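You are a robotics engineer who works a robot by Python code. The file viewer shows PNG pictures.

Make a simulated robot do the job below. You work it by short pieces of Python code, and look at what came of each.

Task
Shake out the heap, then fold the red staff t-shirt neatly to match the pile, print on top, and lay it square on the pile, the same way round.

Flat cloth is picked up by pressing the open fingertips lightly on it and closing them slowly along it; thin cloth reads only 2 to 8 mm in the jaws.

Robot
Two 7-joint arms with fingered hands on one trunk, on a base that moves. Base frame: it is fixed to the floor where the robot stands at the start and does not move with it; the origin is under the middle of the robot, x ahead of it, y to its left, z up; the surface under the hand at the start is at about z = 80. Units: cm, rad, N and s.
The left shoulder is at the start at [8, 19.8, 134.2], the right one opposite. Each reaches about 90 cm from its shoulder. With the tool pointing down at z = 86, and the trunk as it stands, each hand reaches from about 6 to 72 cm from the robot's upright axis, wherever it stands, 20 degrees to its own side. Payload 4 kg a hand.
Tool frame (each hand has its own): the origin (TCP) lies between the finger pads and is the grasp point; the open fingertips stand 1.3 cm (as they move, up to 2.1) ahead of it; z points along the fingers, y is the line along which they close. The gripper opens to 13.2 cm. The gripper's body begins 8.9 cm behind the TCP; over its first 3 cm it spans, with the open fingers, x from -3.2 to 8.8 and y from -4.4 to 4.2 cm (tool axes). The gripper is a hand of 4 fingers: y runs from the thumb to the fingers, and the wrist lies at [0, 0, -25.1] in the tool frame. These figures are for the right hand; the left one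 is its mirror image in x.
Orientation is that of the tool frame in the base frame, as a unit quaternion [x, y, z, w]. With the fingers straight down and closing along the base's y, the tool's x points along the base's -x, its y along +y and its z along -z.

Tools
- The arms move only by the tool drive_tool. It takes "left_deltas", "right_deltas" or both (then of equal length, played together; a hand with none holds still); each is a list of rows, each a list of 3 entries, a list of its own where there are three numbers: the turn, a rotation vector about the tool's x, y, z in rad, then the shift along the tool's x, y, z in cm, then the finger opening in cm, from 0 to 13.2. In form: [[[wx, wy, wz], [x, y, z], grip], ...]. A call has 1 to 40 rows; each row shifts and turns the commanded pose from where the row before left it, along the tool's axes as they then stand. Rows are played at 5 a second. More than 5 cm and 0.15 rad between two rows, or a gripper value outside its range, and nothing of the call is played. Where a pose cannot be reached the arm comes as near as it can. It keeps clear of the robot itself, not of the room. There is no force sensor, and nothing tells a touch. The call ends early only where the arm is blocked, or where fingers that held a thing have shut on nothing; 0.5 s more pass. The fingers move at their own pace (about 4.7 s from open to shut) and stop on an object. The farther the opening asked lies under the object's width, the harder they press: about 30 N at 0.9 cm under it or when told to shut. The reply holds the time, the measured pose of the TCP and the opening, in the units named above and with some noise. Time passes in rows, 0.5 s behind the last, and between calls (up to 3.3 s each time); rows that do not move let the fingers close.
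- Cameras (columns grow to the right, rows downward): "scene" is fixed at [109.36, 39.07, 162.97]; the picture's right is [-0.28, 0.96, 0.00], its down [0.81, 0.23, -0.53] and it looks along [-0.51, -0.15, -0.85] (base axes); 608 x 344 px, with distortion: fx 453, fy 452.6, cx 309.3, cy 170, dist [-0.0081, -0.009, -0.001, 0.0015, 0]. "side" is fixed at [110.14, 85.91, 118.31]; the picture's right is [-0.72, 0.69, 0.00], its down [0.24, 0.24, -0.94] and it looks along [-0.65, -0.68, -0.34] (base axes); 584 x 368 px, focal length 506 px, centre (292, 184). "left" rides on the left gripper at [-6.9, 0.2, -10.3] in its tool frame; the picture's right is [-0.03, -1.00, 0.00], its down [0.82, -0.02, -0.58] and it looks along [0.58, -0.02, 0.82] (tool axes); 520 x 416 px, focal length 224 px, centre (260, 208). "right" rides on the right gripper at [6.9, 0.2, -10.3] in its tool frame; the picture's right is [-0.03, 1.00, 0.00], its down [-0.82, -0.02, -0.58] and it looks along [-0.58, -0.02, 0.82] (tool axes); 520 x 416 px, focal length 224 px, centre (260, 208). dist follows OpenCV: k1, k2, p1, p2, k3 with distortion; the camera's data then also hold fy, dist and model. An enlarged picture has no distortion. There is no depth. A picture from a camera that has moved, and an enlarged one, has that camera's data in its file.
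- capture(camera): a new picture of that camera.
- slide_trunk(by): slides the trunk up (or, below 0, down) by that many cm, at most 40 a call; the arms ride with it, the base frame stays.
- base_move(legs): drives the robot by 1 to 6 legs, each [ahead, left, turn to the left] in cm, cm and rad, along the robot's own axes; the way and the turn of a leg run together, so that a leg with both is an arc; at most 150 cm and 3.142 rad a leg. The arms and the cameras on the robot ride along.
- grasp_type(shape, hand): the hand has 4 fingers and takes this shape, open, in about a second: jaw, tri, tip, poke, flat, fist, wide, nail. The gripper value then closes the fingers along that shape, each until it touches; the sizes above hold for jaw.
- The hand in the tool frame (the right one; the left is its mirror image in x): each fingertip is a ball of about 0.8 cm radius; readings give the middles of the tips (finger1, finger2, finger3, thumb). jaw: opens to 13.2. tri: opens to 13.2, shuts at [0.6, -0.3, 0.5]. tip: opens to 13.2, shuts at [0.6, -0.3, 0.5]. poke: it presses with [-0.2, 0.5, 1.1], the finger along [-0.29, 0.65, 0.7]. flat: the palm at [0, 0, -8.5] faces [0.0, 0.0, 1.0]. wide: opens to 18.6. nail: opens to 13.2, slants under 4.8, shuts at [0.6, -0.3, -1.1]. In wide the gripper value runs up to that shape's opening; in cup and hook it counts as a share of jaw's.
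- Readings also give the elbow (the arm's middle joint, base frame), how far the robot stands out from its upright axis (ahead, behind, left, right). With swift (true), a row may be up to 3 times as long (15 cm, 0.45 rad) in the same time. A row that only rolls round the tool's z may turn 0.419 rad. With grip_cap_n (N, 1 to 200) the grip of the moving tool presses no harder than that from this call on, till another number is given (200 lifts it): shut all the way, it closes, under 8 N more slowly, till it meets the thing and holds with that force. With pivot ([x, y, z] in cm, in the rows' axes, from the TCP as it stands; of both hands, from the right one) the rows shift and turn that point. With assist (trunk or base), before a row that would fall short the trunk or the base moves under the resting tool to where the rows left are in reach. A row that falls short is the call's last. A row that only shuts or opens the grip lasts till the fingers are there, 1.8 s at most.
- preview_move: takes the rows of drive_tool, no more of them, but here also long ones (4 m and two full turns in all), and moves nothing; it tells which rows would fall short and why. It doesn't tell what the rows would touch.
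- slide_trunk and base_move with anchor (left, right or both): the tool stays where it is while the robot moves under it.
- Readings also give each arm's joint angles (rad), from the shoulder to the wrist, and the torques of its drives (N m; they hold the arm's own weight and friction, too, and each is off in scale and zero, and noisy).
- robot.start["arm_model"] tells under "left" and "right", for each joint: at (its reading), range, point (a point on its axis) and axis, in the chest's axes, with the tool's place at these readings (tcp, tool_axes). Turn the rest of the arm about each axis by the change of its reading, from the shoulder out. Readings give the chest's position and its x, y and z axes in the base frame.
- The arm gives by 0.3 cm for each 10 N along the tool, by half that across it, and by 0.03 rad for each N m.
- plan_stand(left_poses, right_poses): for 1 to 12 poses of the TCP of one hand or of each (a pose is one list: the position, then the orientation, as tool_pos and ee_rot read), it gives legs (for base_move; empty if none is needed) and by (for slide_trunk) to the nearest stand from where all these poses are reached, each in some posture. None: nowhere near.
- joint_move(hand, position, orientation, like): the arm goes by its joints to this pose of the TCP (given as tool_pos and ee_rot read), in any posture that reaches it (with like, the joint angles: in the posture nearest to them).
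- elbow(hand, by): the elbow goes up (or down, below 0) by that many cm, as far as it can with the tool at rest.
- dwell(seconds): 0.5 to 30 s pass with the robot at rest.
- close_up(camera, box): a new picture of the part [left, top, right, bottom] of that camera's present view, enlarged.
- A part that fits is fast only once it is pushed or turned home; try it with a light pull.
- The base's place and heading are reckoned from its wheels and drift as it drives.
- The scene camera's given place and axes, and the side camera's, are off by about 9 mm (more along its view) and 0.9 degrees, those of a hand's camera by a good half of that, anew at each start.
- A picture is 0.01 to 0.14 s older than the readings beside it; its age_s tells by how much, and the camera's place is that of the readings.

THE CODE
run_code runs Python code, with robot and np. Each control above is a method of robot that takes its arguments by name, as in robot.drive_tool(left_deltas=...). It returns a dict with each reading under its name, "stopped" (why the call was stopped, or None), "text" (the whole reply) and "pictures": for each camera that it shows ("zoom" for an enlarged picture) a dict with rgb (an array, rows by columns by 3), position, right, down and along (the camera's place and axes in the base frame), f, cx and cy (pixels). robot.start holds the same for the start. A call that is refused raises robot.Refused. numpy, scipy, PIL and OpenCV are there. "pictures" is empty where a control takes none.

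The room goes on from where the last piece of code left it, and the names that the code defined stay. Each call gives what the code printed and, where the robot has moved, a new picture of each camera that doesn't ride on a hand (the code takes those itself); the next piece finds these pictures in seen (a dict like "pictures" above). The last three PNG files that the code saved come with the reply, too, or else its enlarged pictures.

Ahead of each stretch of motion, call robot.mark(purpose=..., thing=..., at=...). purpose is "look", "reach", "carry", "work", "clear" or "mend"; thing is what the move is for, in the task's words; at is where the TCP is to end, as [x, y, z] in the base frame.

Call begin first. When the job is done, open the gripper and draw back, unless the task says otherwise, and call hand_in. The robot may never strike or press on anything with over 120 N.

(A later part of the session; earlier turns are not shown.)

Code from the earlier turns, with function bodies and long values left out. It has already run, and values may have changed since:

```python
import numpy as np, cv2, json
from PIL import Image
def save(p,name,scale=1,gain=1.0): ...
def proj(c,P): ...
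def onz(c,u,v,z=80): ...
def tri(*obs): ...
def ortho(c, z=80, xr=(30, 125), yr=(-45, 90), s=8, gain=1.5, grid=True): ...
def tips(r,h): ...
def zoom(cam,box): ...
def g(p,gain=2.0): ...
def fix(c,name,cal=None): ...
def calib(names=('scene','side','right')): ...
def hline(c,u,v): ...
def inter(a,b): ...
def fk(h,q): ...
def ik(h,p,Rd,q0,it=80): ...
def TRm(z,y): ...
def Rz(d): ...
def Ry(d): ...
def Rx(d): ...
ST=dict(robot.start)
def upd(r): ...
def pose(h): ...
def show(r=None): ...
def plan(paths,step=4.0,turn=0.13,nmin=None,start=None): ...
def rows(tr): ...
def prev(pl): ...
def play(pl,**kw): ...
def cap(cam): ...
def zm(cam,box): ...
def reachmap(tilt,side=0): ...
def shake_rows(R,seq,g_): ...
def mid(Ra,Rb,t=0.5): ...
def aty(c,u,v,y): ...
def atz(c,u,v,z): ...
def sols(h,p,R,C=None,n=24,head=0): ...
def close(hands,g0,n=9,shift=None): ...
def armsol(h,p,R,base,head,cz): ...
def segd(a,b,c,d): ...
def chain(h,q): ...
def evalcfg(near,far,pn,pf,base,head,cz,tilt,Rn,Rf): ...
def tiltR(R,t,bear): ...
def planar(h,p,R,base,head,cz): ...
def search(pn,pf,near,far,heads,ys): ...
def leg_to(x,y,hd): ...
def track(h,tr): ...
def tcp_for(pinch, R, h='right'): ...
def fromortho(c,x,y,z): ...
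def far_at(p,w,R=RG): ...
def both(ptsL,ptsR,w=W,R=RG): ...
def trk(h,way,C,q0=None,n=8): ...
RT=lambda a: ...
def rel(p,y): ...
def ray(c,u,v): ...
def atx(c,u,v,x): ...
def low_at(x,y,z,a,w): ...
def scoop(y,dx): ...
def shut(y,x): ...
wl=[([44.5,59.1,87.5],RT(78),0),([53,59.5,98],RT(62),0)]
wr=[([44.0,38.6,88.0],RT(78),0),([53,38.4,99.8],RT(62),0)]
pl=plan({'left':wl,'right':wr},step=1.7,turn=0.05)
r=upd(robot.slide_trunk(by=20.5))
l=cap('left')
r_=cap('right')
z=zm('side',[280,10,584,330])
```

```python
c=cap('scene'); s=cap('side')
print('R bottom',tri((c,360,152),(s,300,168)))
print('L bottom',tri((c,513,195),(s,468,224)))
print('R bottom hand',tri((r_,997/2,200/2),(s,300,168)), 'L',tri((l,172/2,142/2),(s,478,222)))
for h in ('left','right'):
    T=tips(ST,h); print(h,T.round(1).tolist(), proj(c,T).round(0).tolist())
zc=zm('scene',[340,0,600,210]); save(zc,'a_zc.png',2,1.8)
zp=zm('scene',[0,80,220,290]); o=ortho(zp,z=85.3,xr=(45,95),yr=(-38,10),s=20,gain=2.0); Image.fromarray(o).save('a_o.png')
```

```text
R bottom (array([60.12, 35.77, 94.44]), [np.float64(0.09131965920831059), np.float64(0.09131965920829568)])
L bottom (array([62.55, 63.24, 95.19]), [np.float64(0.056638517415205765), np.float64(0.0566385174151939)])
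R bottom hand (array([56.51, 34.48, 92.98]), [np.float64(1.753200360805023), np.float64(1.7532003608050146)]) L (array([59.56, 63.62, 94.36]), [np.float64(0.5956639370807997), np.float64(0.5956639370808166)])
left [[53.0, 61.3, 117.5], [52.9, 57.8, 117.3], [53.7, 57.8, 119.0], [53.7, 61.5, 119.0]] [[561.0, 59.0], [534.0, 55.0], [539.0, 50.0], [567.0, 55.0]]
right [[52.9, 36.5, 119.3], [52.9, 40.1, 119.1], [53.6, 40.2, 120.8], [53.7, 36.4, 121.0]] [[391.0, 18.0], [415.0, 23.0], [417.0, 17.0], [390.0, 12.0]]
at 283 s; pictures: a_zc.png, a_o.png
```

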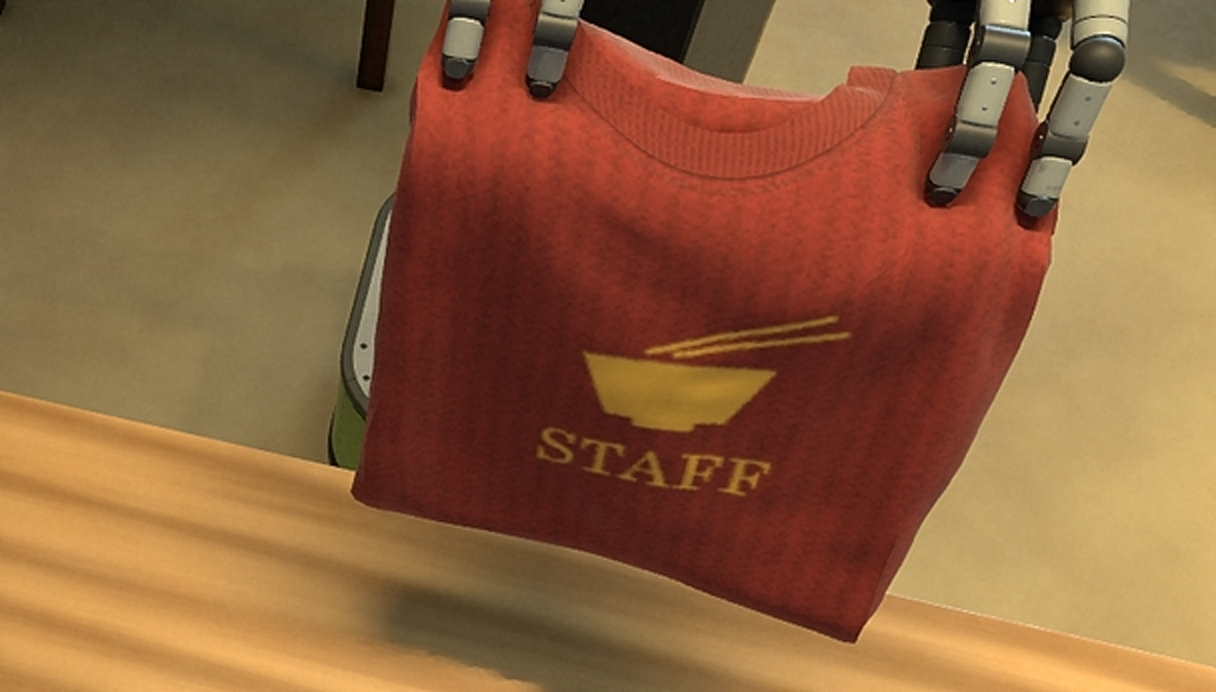

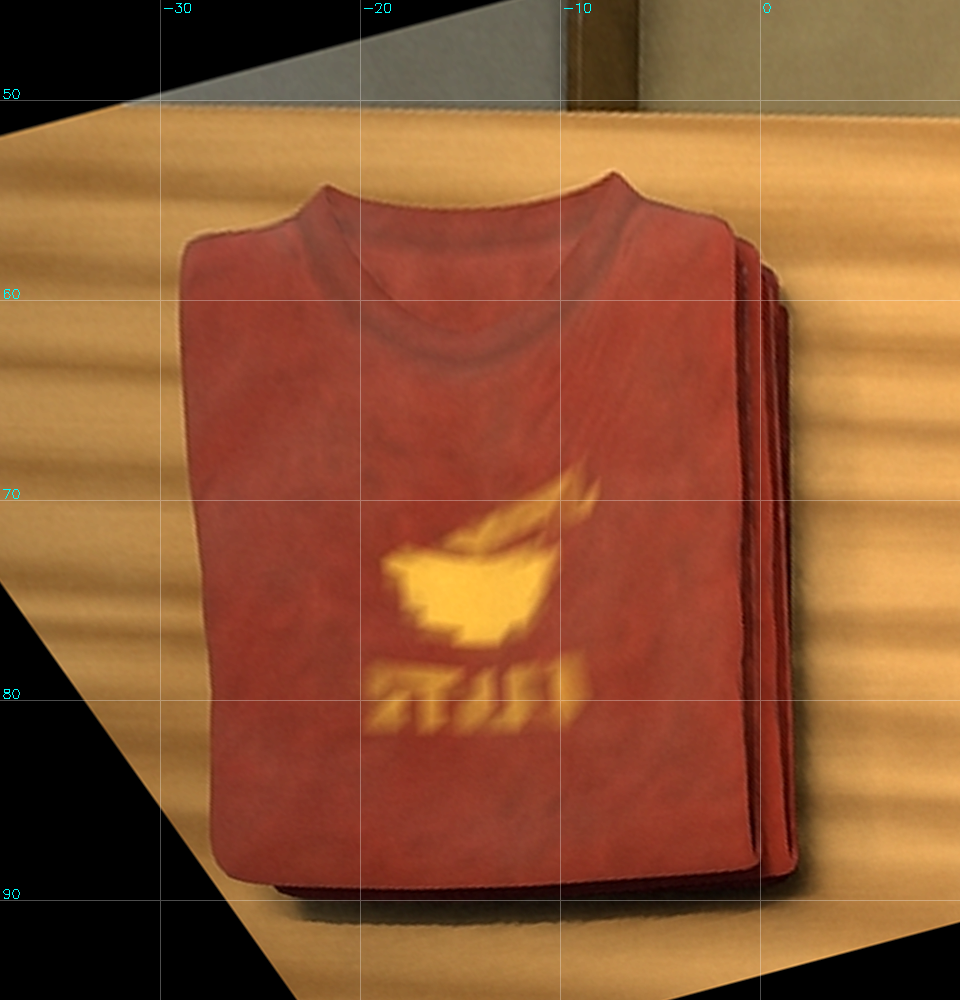

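```python
print('baseboard',onz(c,183,101,0).round(0),onz(c,240,5,0).round(0))
for bx in (3,6,9):
  for cz in (142,):
    C=np.array([bx,0,cz]); p=pose('right')[0]
    way=[(np.array([p[0]+22+bx,-10.6,p[2]]),RT(62)),([85,-10.6,112],RT(62)),([76,-10.6,102],RT(60)),([60,-10.6,89],RT(55)),([52,-10.6,89],RT(50)),([48,-10.6,92],RT(45))]
    print(bx,cz); print(trk('right',way,C).round(2))
```

```text
baseboard [-14. -56.   0.] [-87. -53.   0.]
3 142
[[-0.18  0.43  0.49  0.92  0.01 -0.9  -2.66  0.04]
 [-0.21  0.08  0.51  1.14 -0.06 -0.83 -2.61  0.03]
 [-0.31 -0.32  0.43  1.37 -0.29 -0.69 -2.39  0.  ]
 [-0.4  -0.55  0.49  1.57 -0.24 -0.85 -2.3   0.02]
 [-0.44 -0.7   0.58  1.73 -0.1  -1.08 -2.28  0.01]]
6 142
[[-0.19  0.29  0.56  1.04  0.03 -0.97 -2.64  0.02]
 [-0.22 -0.03  0.55  1.24 -0.06 -0.87 -2.59  0.03]
 [-0.35 -0.41  0.43  1.45 -0.33 -0.7  -2.33  0.  ]
 [-0.45 -0.63  0.48  1.64 -0.3  -0.86 -2.21  0.02]
 [-0.51 -0.78  0.57  1.79 -0.16 -1.08 -2.19  0.01]]
9 142
[[-0.2   0.17  0.62  1.15  0.05 -1.03 -2.63  0.01]
 [-0.24 -0.14  0.58  1.34 -0.07 -0.9  -2.56  0.03]
 [-0.39 -0.5   0.43  1.53 -0.38 -0.72 -2.25  0.  ]
 [-0.52 -0.71  0.46  1.71 -0.36 -0.88 -2.1   0.03]
 [-0.6  -0.85  0.55  1.86 -0.22 -1.1  -2.07  0.01]]
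at 283 s; pictures: none, as the robot has not moved
```

```python
lg=leg_to(1.0,-17.2,2.2); print(lg)
robot.mark(purpose='carry',thing='red staff t-shirt (folded), to the pile',at=[76.5,-25.2,120.2])
r=upd(robot.base_move(legs=[lg])); print(r['stopped']); show(ST)
l=cap('left'); r_=cap('right')
save(l,'a_l.png',2,1.4); save(r_,'a_r.png',2,1.6)
z=zm('side',[0,0,290,260]); save(z,'a_z.png',2,1.6)
```

```text
[21.798258317685747, -66.87226908538672, 0.04039724354387526]
None
t 287.0 base [0.8, -17.95, 0.019] chest z 142.11
left [ 75.71  -6.67 118.52] z [ 0.88  0.01 -0.47] y [-0.47 -0.01 -0.88] w 1.39 q [-0.216, 0.087, 0.88, 1.114, 0.112, -1.199, -2.594] elb [25.4, -1.4, 118.8]
right [ 75.96 -27.78 120.38] z [ 0.89  0.01 -0.46] y [-0.46 -0.01 -0.89] w 1.43 q [-0.192, 0.143, 0.775, 1.244, 0.157, -1.281, -2.601] elb [26.6, -33.8, 118.2]
at 288 s; pictures: scene, side, a_l.png, a_r.png, a_z.png
```

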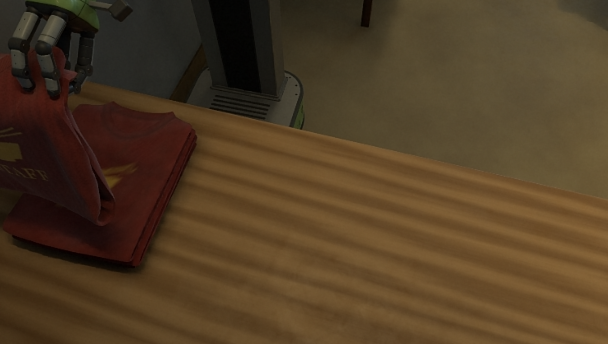

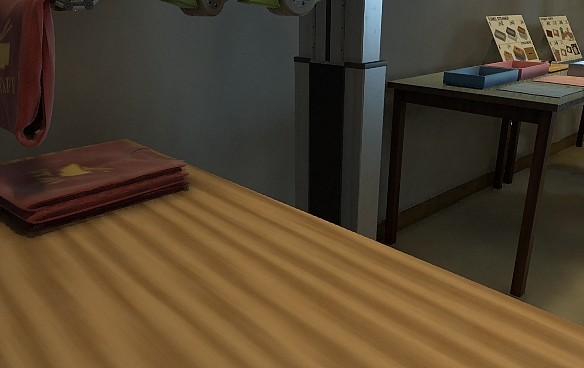

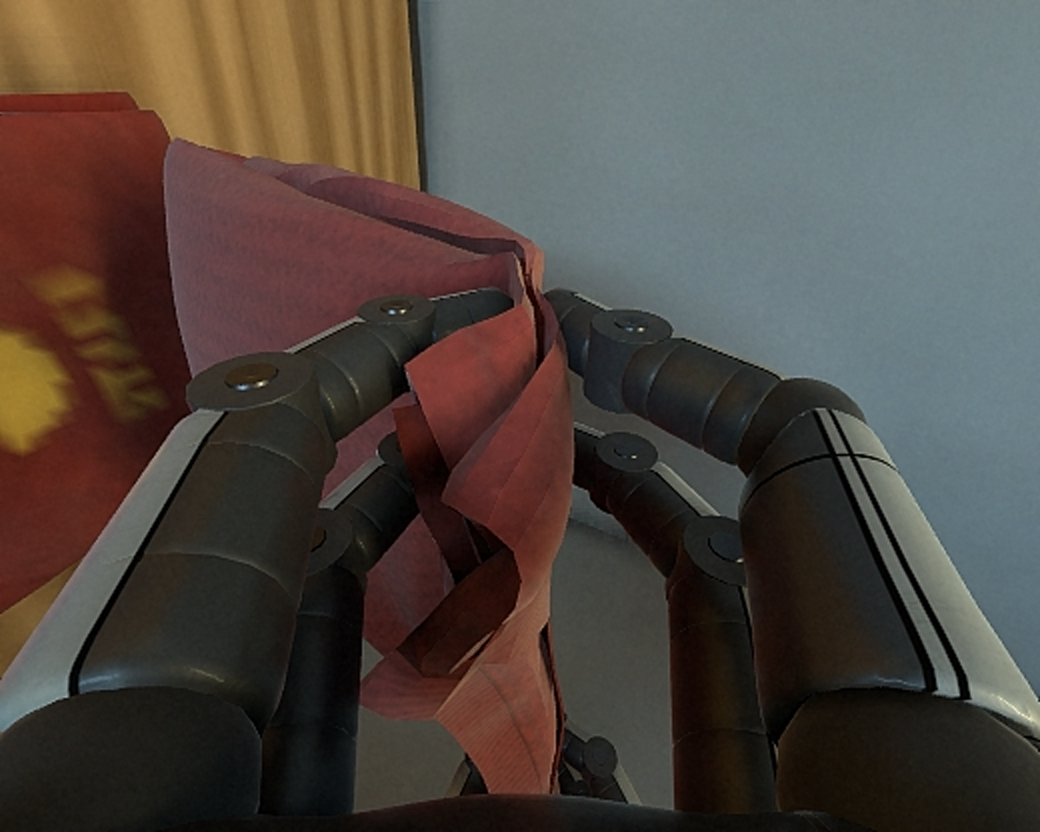

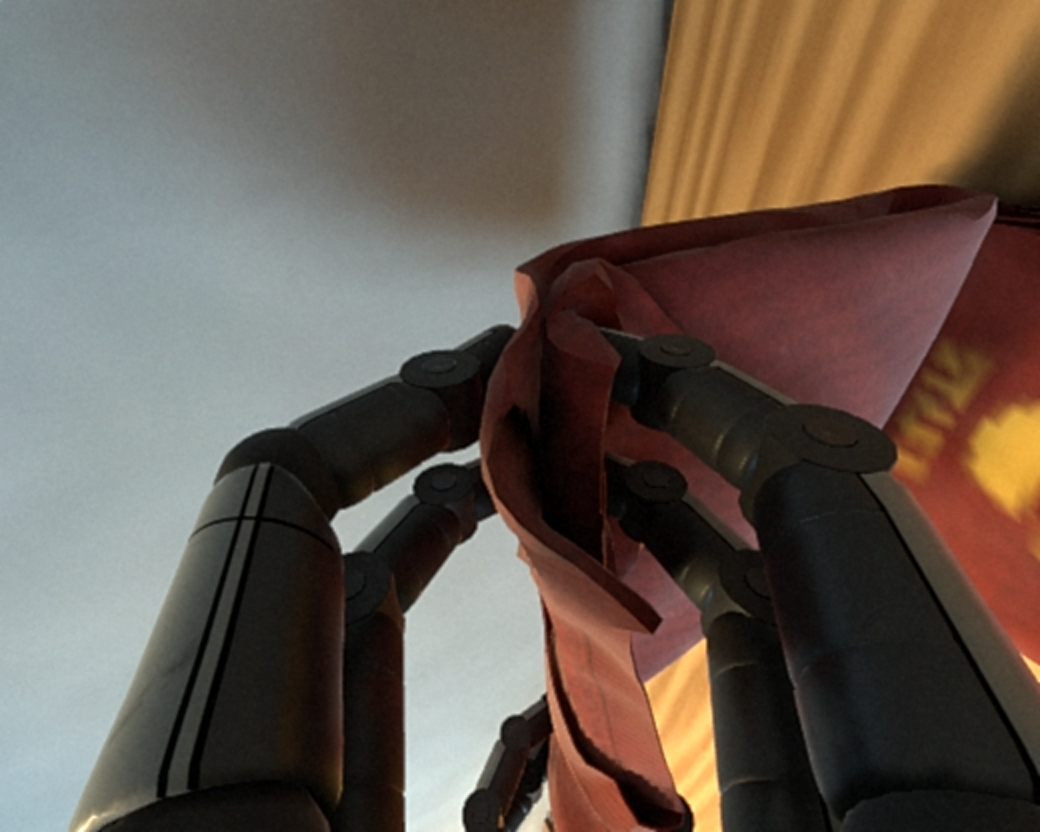

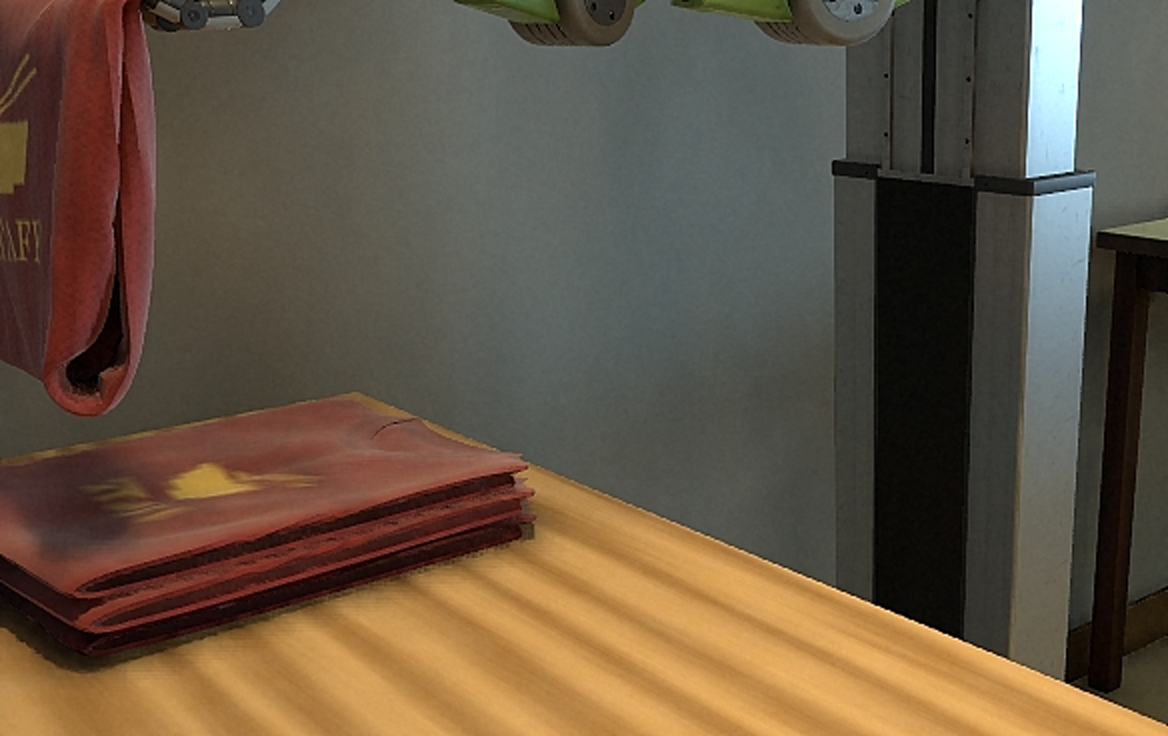

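```python
c=cap('scene'); s=cap('side')
print('pile L edge (left cam)',[onz(l,u/2,v/2,85.3).round(1).tolist() for u,v in [(2,113),(100,112),(155,112),(168,135)]])
print('pile R edge (right cam)',[onz(r_,u/2,v/2,85.3).round(1).tolist() for u,v in [(1000,222),(1038,227)]])
print('pile R edge (left cam)',[onz(l,u/2,v/2,85.3).round(1).tolist() for u,v in [(2,612),(70,568)]])
print('pile L edge (right cam)',[onz(r_,u/2,v/2,85.3).round(1).tolist() for u,v in [(1020,655),(1038,672)]])
print('L bottom',tri((c,105,223),(s,32,146)))
print('L bottom hand', aty(l,178/2,141/2,-2.5), 'R', aty(r_,997/2,198/2,-31))
T=tips(ST,'left'); print(T.round(1).tolist(), proj(c,T).round(1).tolist(), proj(s,T).round(1).tolist())
zc=zm('scene',[0,0,140,130]); im=g(zc,2.2).copy()
for u,v in proj(zc,T): cv2.circle(im,(int(u),int(v)),4,(0,255,255),1)
save(im,'a_zc.png',2)
print('text',tri((l,45/2,285/2),(r_,905/2,470/2)), 'print corners l', onz(l,70/2,268/2,85.3).round(1), onz(l,165/2,405/2,85.3).round(1),'r',onz(r_,985/2,360/2,85.3).round(1))
```

```text
pile L edge (left cam) [[78.8, -1.2, 85.3], [83.3, -1.1, 85.3], [86.4, -1.1, 85.3], [86.7, -2.4, 85.3]]
pile R edge (right cam) [[80.1, -28.3, 85.3], [78.4, -28.3, 85.3]]
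pile R edge (left cam) [[65.6, -29.0, 85.3], [69.5, -28.8, 85.3]]
pile L edge (right cam) [[65.7, -1.1, 85.3], [64.5, -0.7, 85.3]]
L bottom (array([85.16, -2.51, 94.84]), [np.float64(0.44378841199706953), np.float64(0.44378841199709834)])
L bottom hand [85.58 -2.5  88.27] R [ 77.23 -31.    96.24]
[[75.5, -4.9, 117.7], [75.5, -8.5, 117.5], [76.3, -8.4, 119.2], [76.3, -4.8, 119.2]] [[62.9, 81.9], [40.9, 77.7], [31.7, 73.7], [55.5, 78.2]] [[60.8, -0.9], [53.0, 0.1], [46.3, -10.3], [54.8, -10.8]]
text (array([77.08, -9.9 , 85.12]), [np.float64(0.38310805669562176), np.float64(0.3831080566956469)]) print corners l [78.2 -9.2 85.3] [ 79.5 -20.2  85.3] r [ 77.  -20.2  85.3]
at 288 s; pictures: a_zc.png
```

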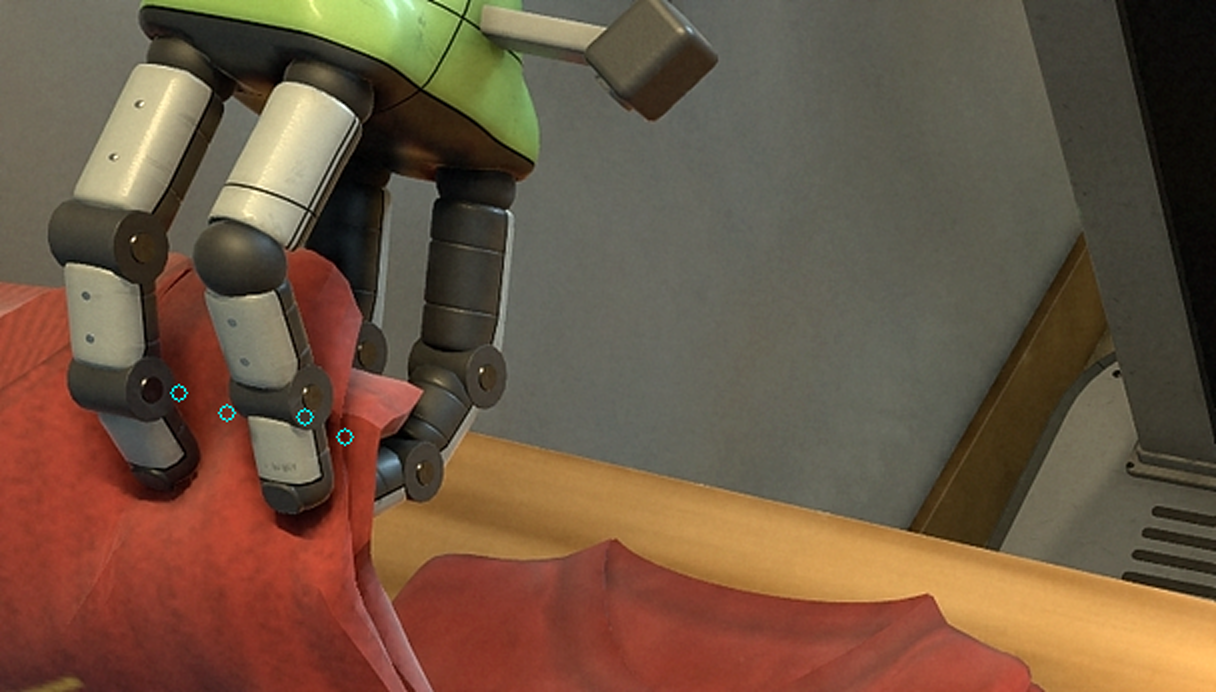

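```python
RP=lambda a: Rz(1.8)@RT(a)
wl=[([81.8,-4.3,112.0],RP(62),0),([81.6,-4.2,108.6],RP(62),0),([77.5,-4.3,104.8],RP(62),0)]
wr=[([83.3,-25.4,114.2],RP(62),0),([82.9,-25.3,110.8],RP(62),0),([77.8,-25.4,107.0],RP(62),0)]
pl=plan({'left':wl,'right':wr},step=1.2,turn=0.05)
print(track('right',pl['right']).round(2)[::4])
if prev(pl):
    robot.mark(purpose='carry',thing='red staff t-shirt (folded), onto the pile',at=[58.5,-25.9,89.0])
    play(pl); show(ST)
    l=cap('left'); r_=cap('right')
    save(l,'a_l.png',2,1.6)
    z=zm('side',[0,40,260,260]); save(z,'a_z.png',2,1.8)
    zc=zm('scene',[0,60,240,300]); save(zc,'a_zc.png',2,2.0)
```

```text
[[-0.19  0.15  0.77  1.23  0.16 -1.27 -2.6   0.  ]
 [-0.2   0.35  0.63  1.03  0.09 -1.11 -2.63  0.03]
 [-0.2   0.44  0.52  0.92  0.03 -0.96 -2.65  0.01]
 [-0.2   0.42  0.46  0.91 -0.02 -0.85 -2.64  0.01]
 [-0.22  0.27  0.5   1.02 -0.04 -0.85 -2.62  0.03]]
17 rows: every row is in reach
t 291.5 base [0.81, -17.98, 0.019] chest z 142.11
left [ 77.45  -4.48 104.87] z [ 0.88  0.03 -0.47] y [-0.47 -0.01 -0.88] w 1.39 q [-0.169, 0.138, 0.618, 0.969, -0.066, -0.775, -2.646] elb [24.7, -0.5, 115.71]
right [ 77.79 -25.59 107.03] z [ 0.88  0.02 -0.47] y [-0.47 -0.01 -0.88] w 1.43 q [-0.223, 0.192, 0.534, 1.075, -0.054, -0.867, -2.604] elb [25.7, -33.5, 115.5]
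at 292 s; pictures: scene, side, a_l.png, a_z.png, a_zc.png
```

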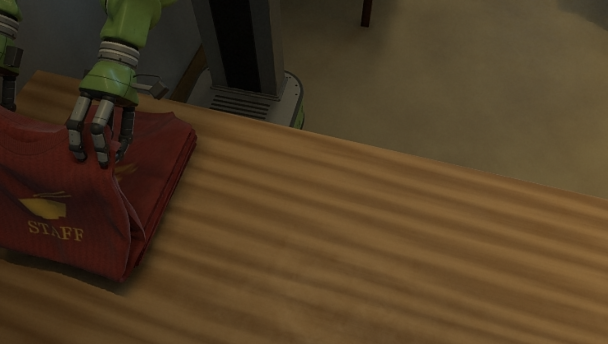

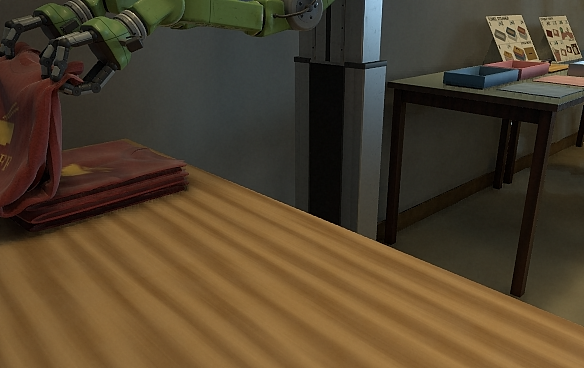

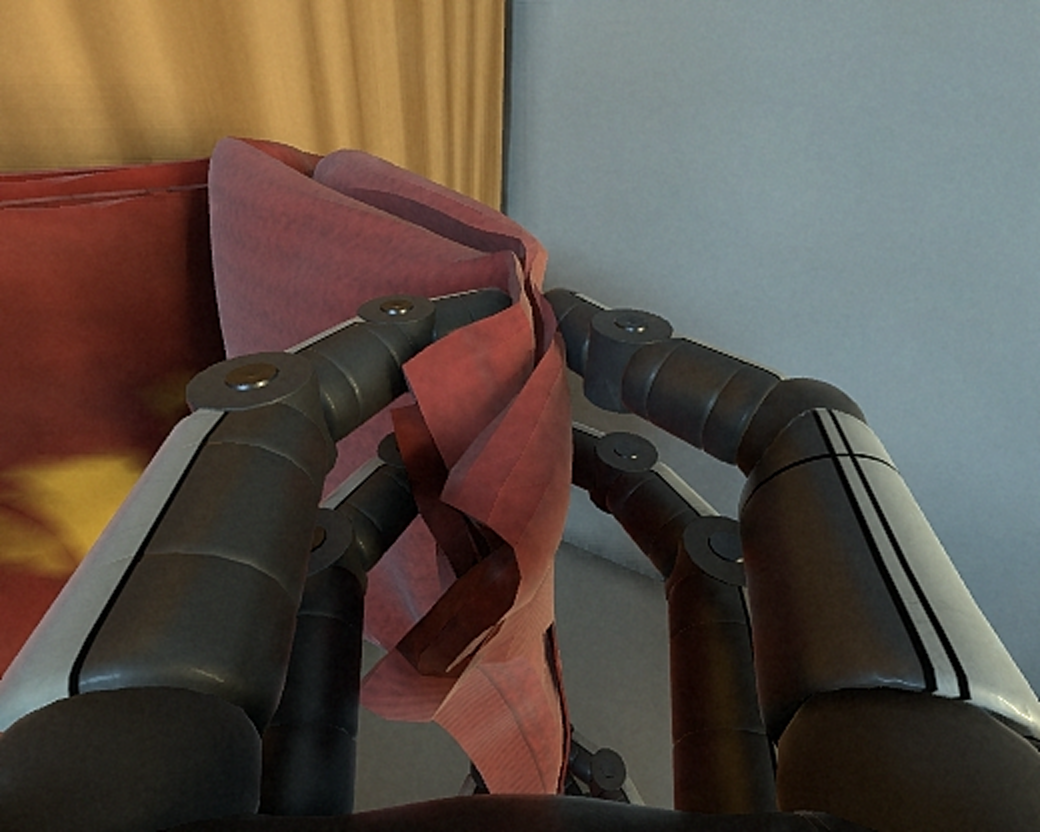

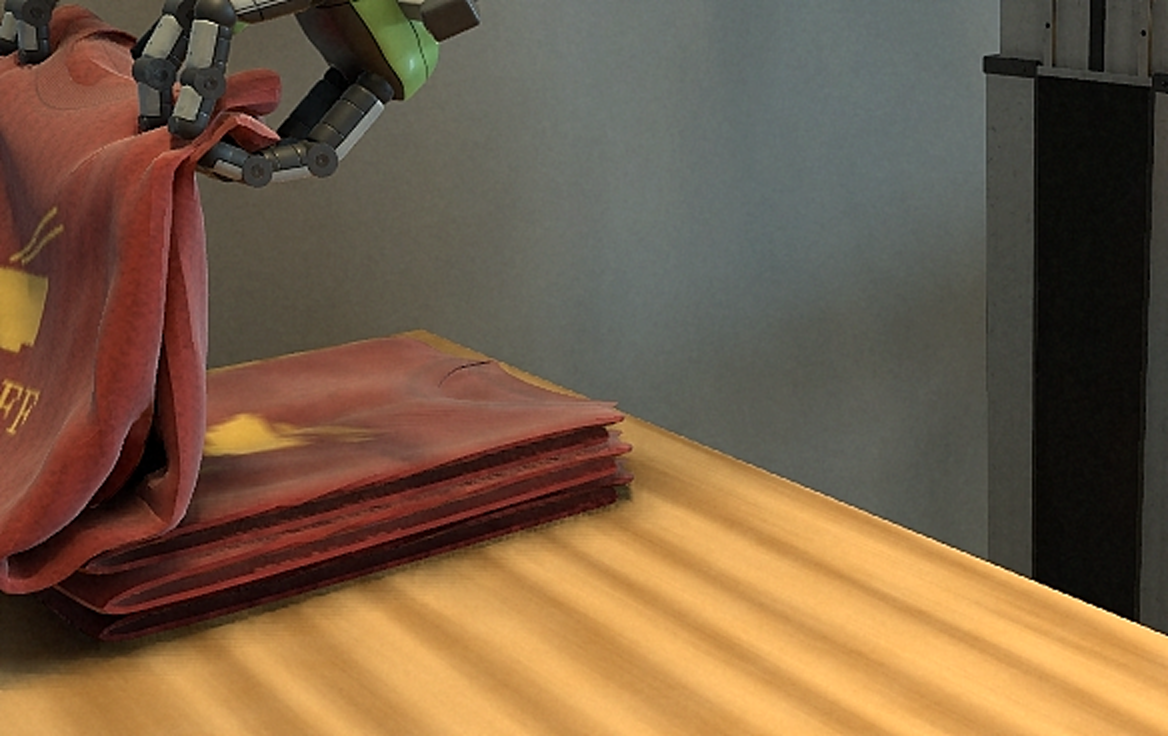

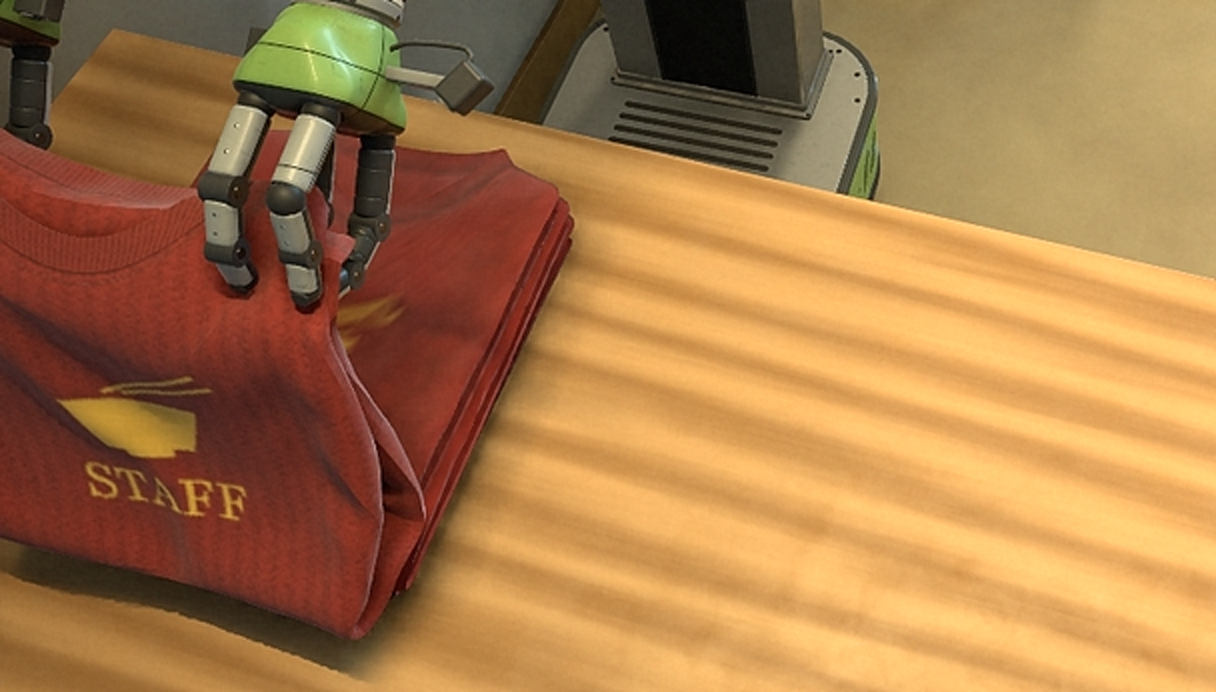

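```python
r_=cap('right'); save(r_,'a_r.png',2,2.0)
print('fold L',tri((zc,357/2,638/2),(z,8/2,590/2)))
print('knee L',tri((zc,424/2,518/2),(z,178/2,528/2)))
print('pile corner top',tri((zc,562/2,195/2),(z,622/2,415/2)))
print('left cam knee',onz(l,217/2,141/2,85.5),'pile edge',onz(l,200/2,187/2,85),onz(l,5/2,207/2,85.3))
```

```text
fold L (array([91.93,  0.25, 85.23]), [np.float64(0.18469654099864347), np.float64(0.18469654099862223)])
knee L (array([84.08,  1.32, 86.57]), [np.float64(0.04627615897989983), np.float64(0.04627615897988774)])
pile corner top (array([56.99, -0.73, 85.85]), [np.float64(0.059750329111643186), np.float64(0.05975032911161711)])
left cam knee [83.07  0.81 85.5 ] pile edge [81.92 -1.06 85.  ] [74.82 -1.06 85.3 ]
at 292 s; pictures: a_r.png
```

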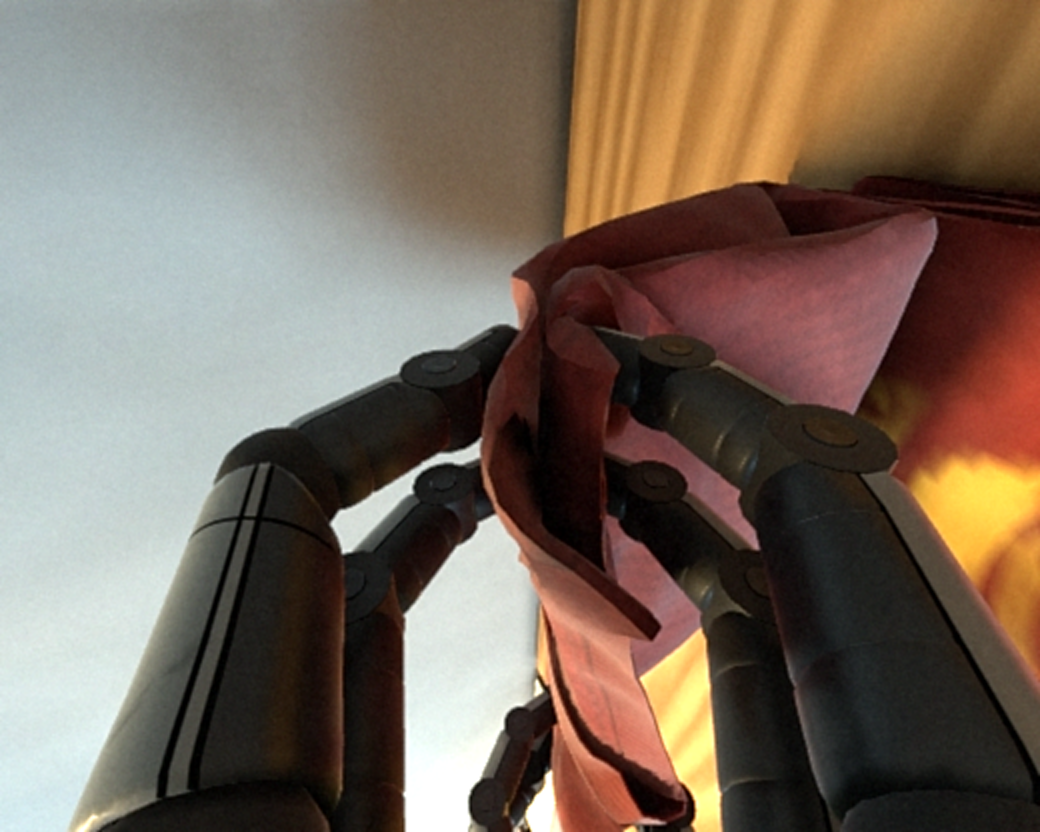

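```python
wl=[([71.0,-4.7,99.8],RP(62),0),([64.6,-4.85,94.8],RP(62),0),([59.8,-4.95,91.0],RP(61),0)]
wr=[([70.5,-25.8,101.2],RP(62),0),([64.0,-25.95,95.5],RP(62),0),([59.4,-26.1,91.1],RP(61),0)]
pl=plan({'left':wl,'right':wr},step=1.3,turn=0.05)
print(track('right',pl['right']).round(2)[::4])
if prev(pl):
    play(pl); show(ST)
    l=cap('left'); r_=cap('right')
    z=zm('side',[0,80,240,260]); save(z,'a_z.png',2,1.8)
    zp=zm('scene',[0,60,230,300]); o=ortho(zp,z=87,xr=(45,95),yr=(-38,10),s=20,gain=2.0); Image.fromarray(o).save('a_o.png')
    save(np.hstack([g(l,1.6),g(r_,1.8)]),'a_lr.png',1.5)
```

```text
[[-0.22  0.2   0.53  1.06 -0.06 -0.86 -2.6   0.  ]
 [-0.24  0.05  0.54  1.17 -0.1  -0.83 -2.58  0.02]
 [-0.26 -0.07  0.52  1.26 -0.16 -0.78 -2.54  0.02]
 [-0.29 -0.18  0.49  1.32 -0.25 -0.71 -2.47  0.02]
 [-0.32 -0.26  0.44  1.36 -0.36 -0.65 -2.37  0.02]]
19 rows: every row is in reach
t 296.7 base [0.81, -17.98, 0.019] chest z 142.11
left [59.89 -4.93 90.85] z [ 0.88  0.03 -0.48] y [-0.48 -0.01 -0.88] w 1.39 q [-0.271, -0.353, 0.513, 1.286, -0.45, -0.538, -2.33] elb [8.9, 1.9, 110.4]
right [ 59.33 -26.06  91.08] z [ 0.87  0.03 -0.48] y [-0.48 -0.01 -0.87] w 1.43 q [-0.346, -0.312, 0.41, 1.377, -0.456, -0.597, -2.278] elb [9.2, -37.5, 109.8]
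at 298 s; pictures: scene, side, a_z.png, a_o.png, a_lr.png
```

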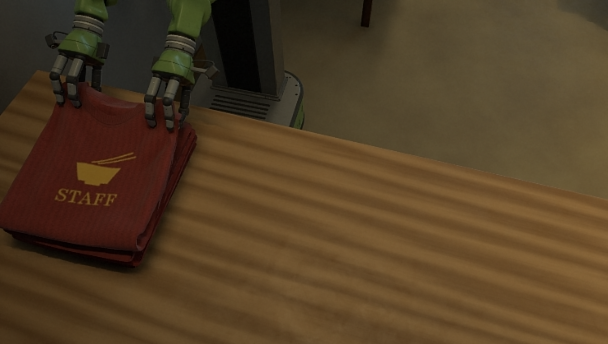

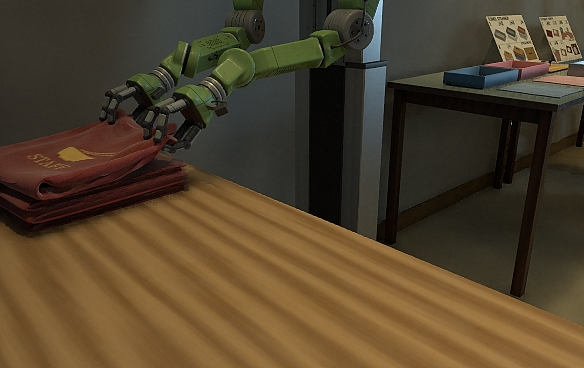

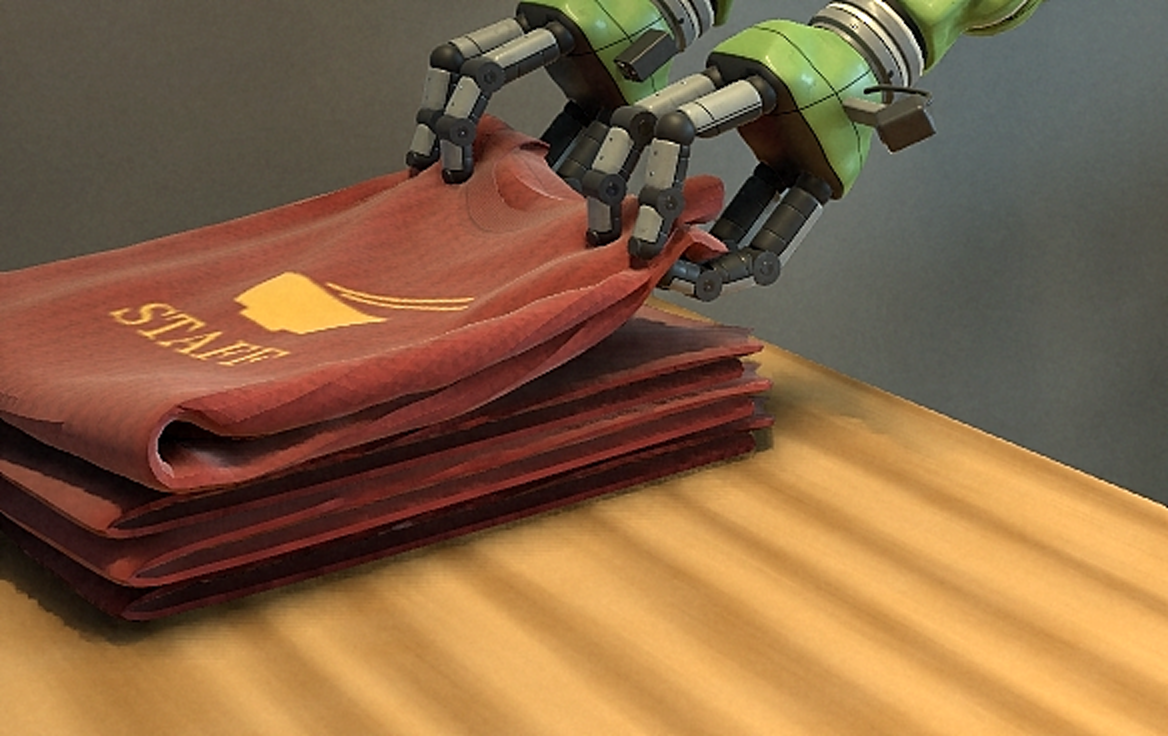

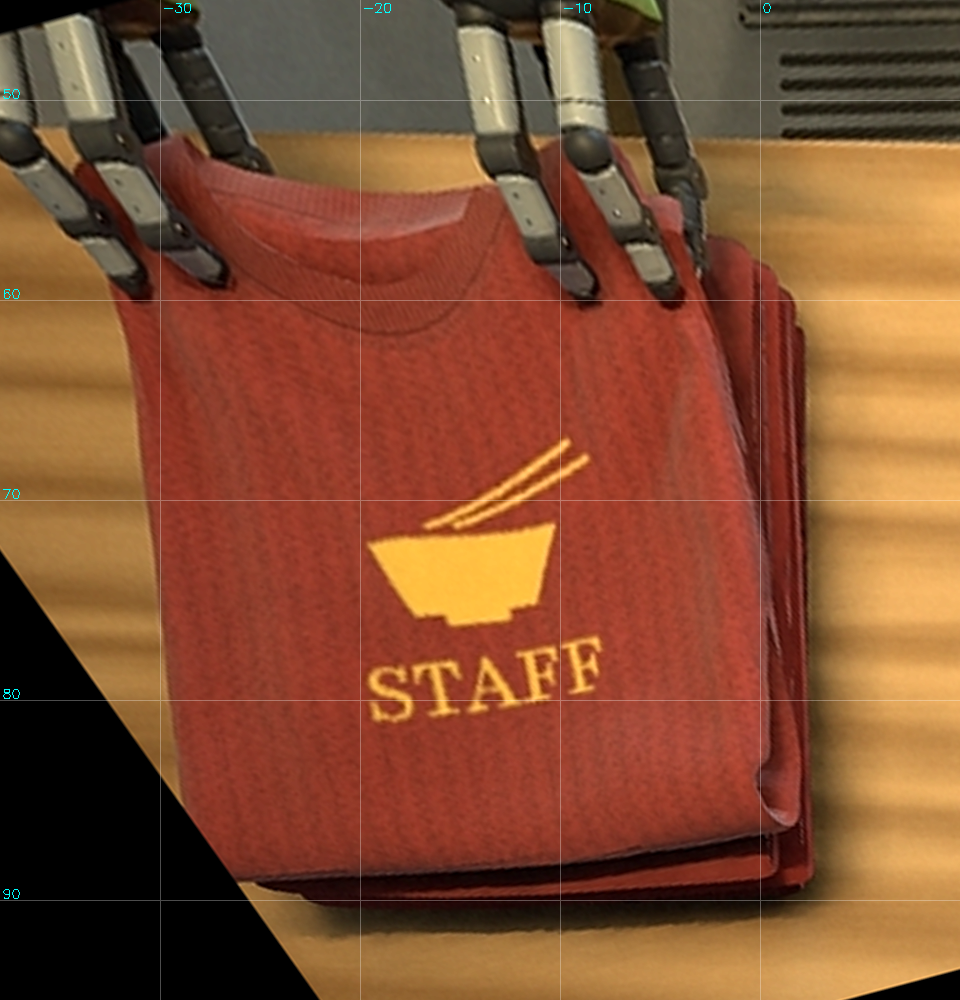

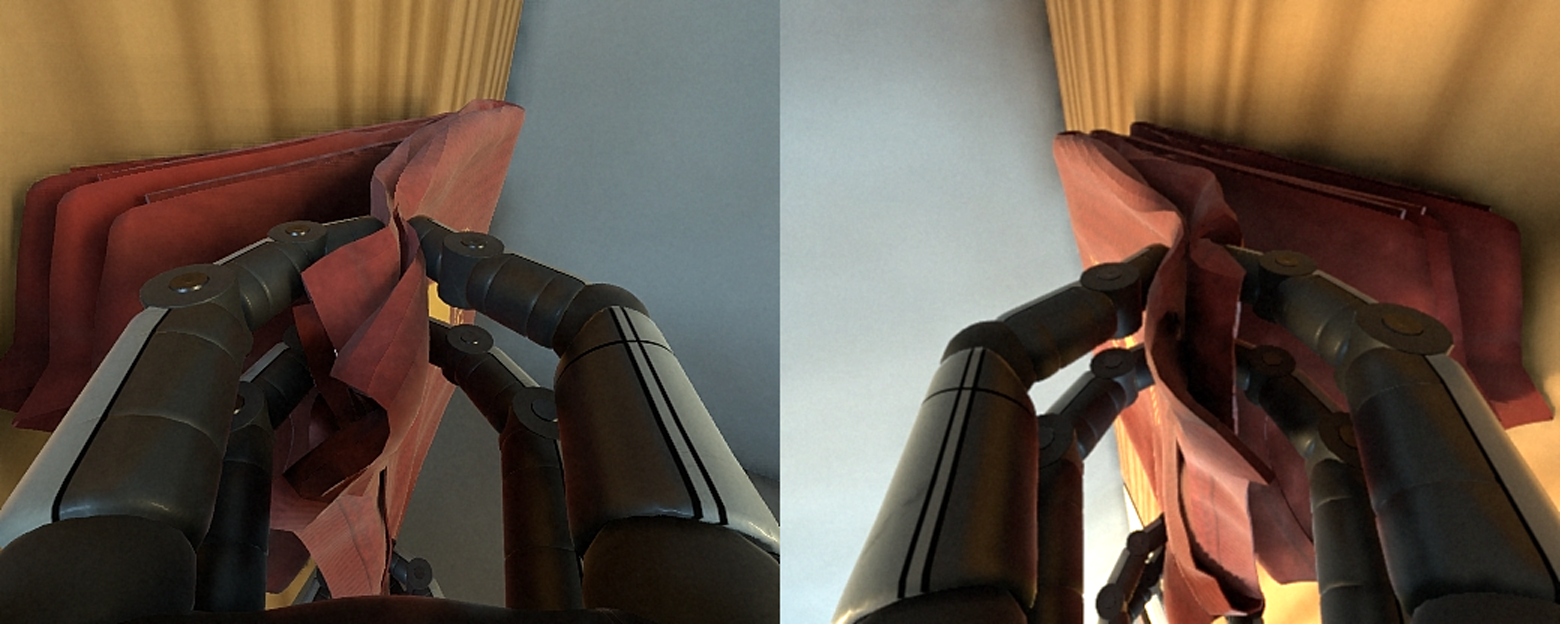

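```python
zl=zm('left',[0,60,360,348]); save(zl,'a_zl.png',2,1.9)
zr=zm('right',[160,60,520,348]); save(zr,'a_zr.png',2,2.2)
for zz in (85.3,85.8):
    print('L corner',onz(l,118/1.5,215/1.5,zz).round(1),'L edge',onz(l,300/1.5,168/1.5,zz).round(1),'R corner',onz(r_,(1420-780)/1.5,222/1.5,zz).round(1),'R edge',onz(r_,(1300-780)/1.5,190/1.5,zz).round(1))
print('fold L',tri((zp,*proj(zp,[86.3,1.0,87])),(z,165/2,485/2)))
```

```text
L corner [54.8 -1.2 85.3] L edge [61.8 -1.1 85.3] R corner [ 55.9 -29.5  85.3] R edge [ 60.4 -29.2  85.3]
L corner [54.6 -1.1 85.8] L edge [61.2 -1.  85.8] R corner [ 55.7 -29.6  85.8] R edge [ 60.  -29.4  85.8]
fold L (array([86.08,  0.93, 86.82]), [np.float64(0.16223139370580472), np.float64(0.16223139370582587)])
at 302 s; pictures: a_zl.png, a_zr.png
```

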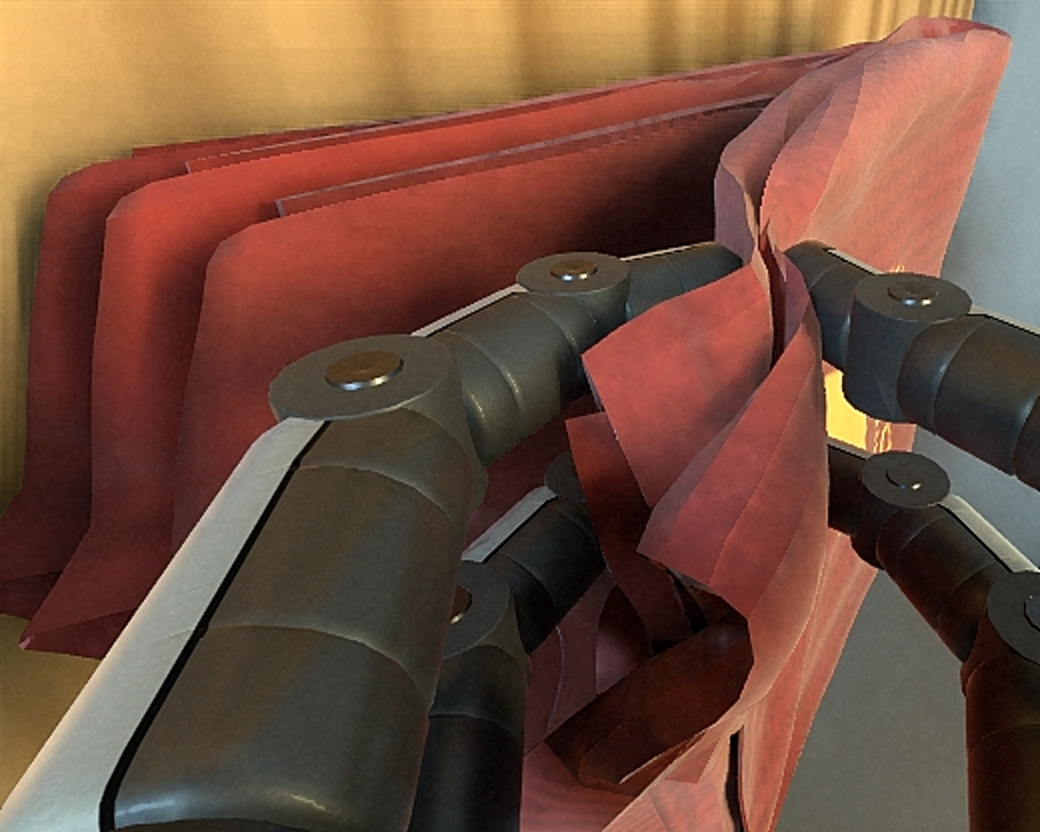

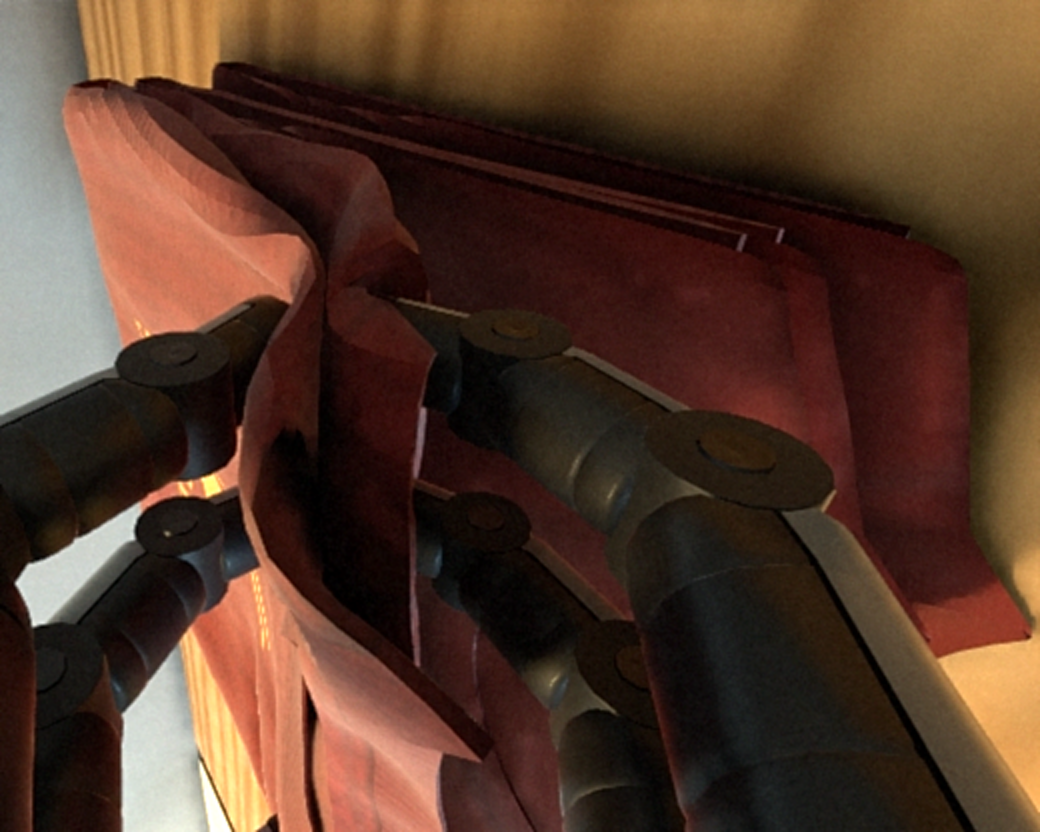

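```python
def rel(x,y):
    return [([x,y,89.7],RP(56),0),([x,y,89.8],RP(56),2.2),([x-0.6,y,90.2],RP(56),4.8),([x-4.2,y-0.1,90.4],RP(58),5.2),([53.0,y-0.2,91.2],RP(60),5.5)]
pl=plan({'left':rel(60.0,-4.1),'right':rel(59.5,-25.4)},step=1.0,turn=0.04,nmin=[4,5,5,4,4])
print(track('right',pl['right']).round(2)[::4]);print(track('left',pl['left']).round(2)[-1])
n0=4
if prev(pl):
    A={h:tuple(a[:n0+1] for a in t) for h,t in pl.items()}; B={h:tuple(a[n0:] for a in t) for h,t in pl.items()}
    robot.mark(purpose='carry',thing='red staff t-shirt (folded), square on the pile',at=[59.5,-25.4,89.7])
    r=play(A)
    if not r['stopped']:
        robot.mark(purpose='clear',thing='red staff t-shirt',at=[53,-25.6,91.2])
        play(B)
    show(ST)
    l=cap('left'); r_=cap('right')
    z=zm('side',[0,80,240,260]); save(z,'a_z.png',2,1.8)
    zp=zm('scene',[0,60,230,300]); o=ortho(zp,z=87.3,xr=(45,95),yr=(-38,10),s=20,gain=2.0); Image.fromarray(o).save('a_o.png')
    save(np.hstack([g(l,1.6),g(r_,1.8)]),'a_lr.png',1.5)
```

```text
[[-0.35 -0.3   0.41  1.37 -0.46 -0.6  -2.28  0.  ]
 [-0.36 -0.27  0.44  1.32 -0.33 -0.69 -2.33  0.03]
 [-0.35 -0.27  0.44  1.32 -0.33 -0.7  -2.33  0.03]
 [-0.36 -0.29  0.44  1.33 -0.33 -0.71 -2.33  0.  ]
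 [-0.38 -0.35  0.44  1.4  -0.38 -0.7  -2.28  0.03]
 [-0.43 -0.44  0.43  1.49 -0.49 -0.69 -2.16  0.02]]
[-0.31 -0.57  0.55  1.47 -0.46 -0.58 -2.28  0.02]
22 rows: every row is in reach
t 307.6 base [0.81, -17.98, 0.019] chest z 142.11
left [53.   -4.31 91.29] z [ 0.87  0.03 -0.5 ] y [-0.5  -0.02 -0.87] w 5.47 q [-0.312, -0.583, 0.559, 1.471, -0.463, -0.585, -2.271] elb [2.7, 3.7, 111.2]
right [ 52.99 -25.64  91.23] z [ 0.87  0.03 -0.5 ] y [-0.5  -0.02 -0.87] w 5.41 q [-0.45, -0.489, 0.429, 1.534, -0.534, -0.688, -2.115] elb [4.4, -39.9, 110.3]
at 308 s; pictures: scene, side, a_z.png, a_o.png, a_lr.png
```

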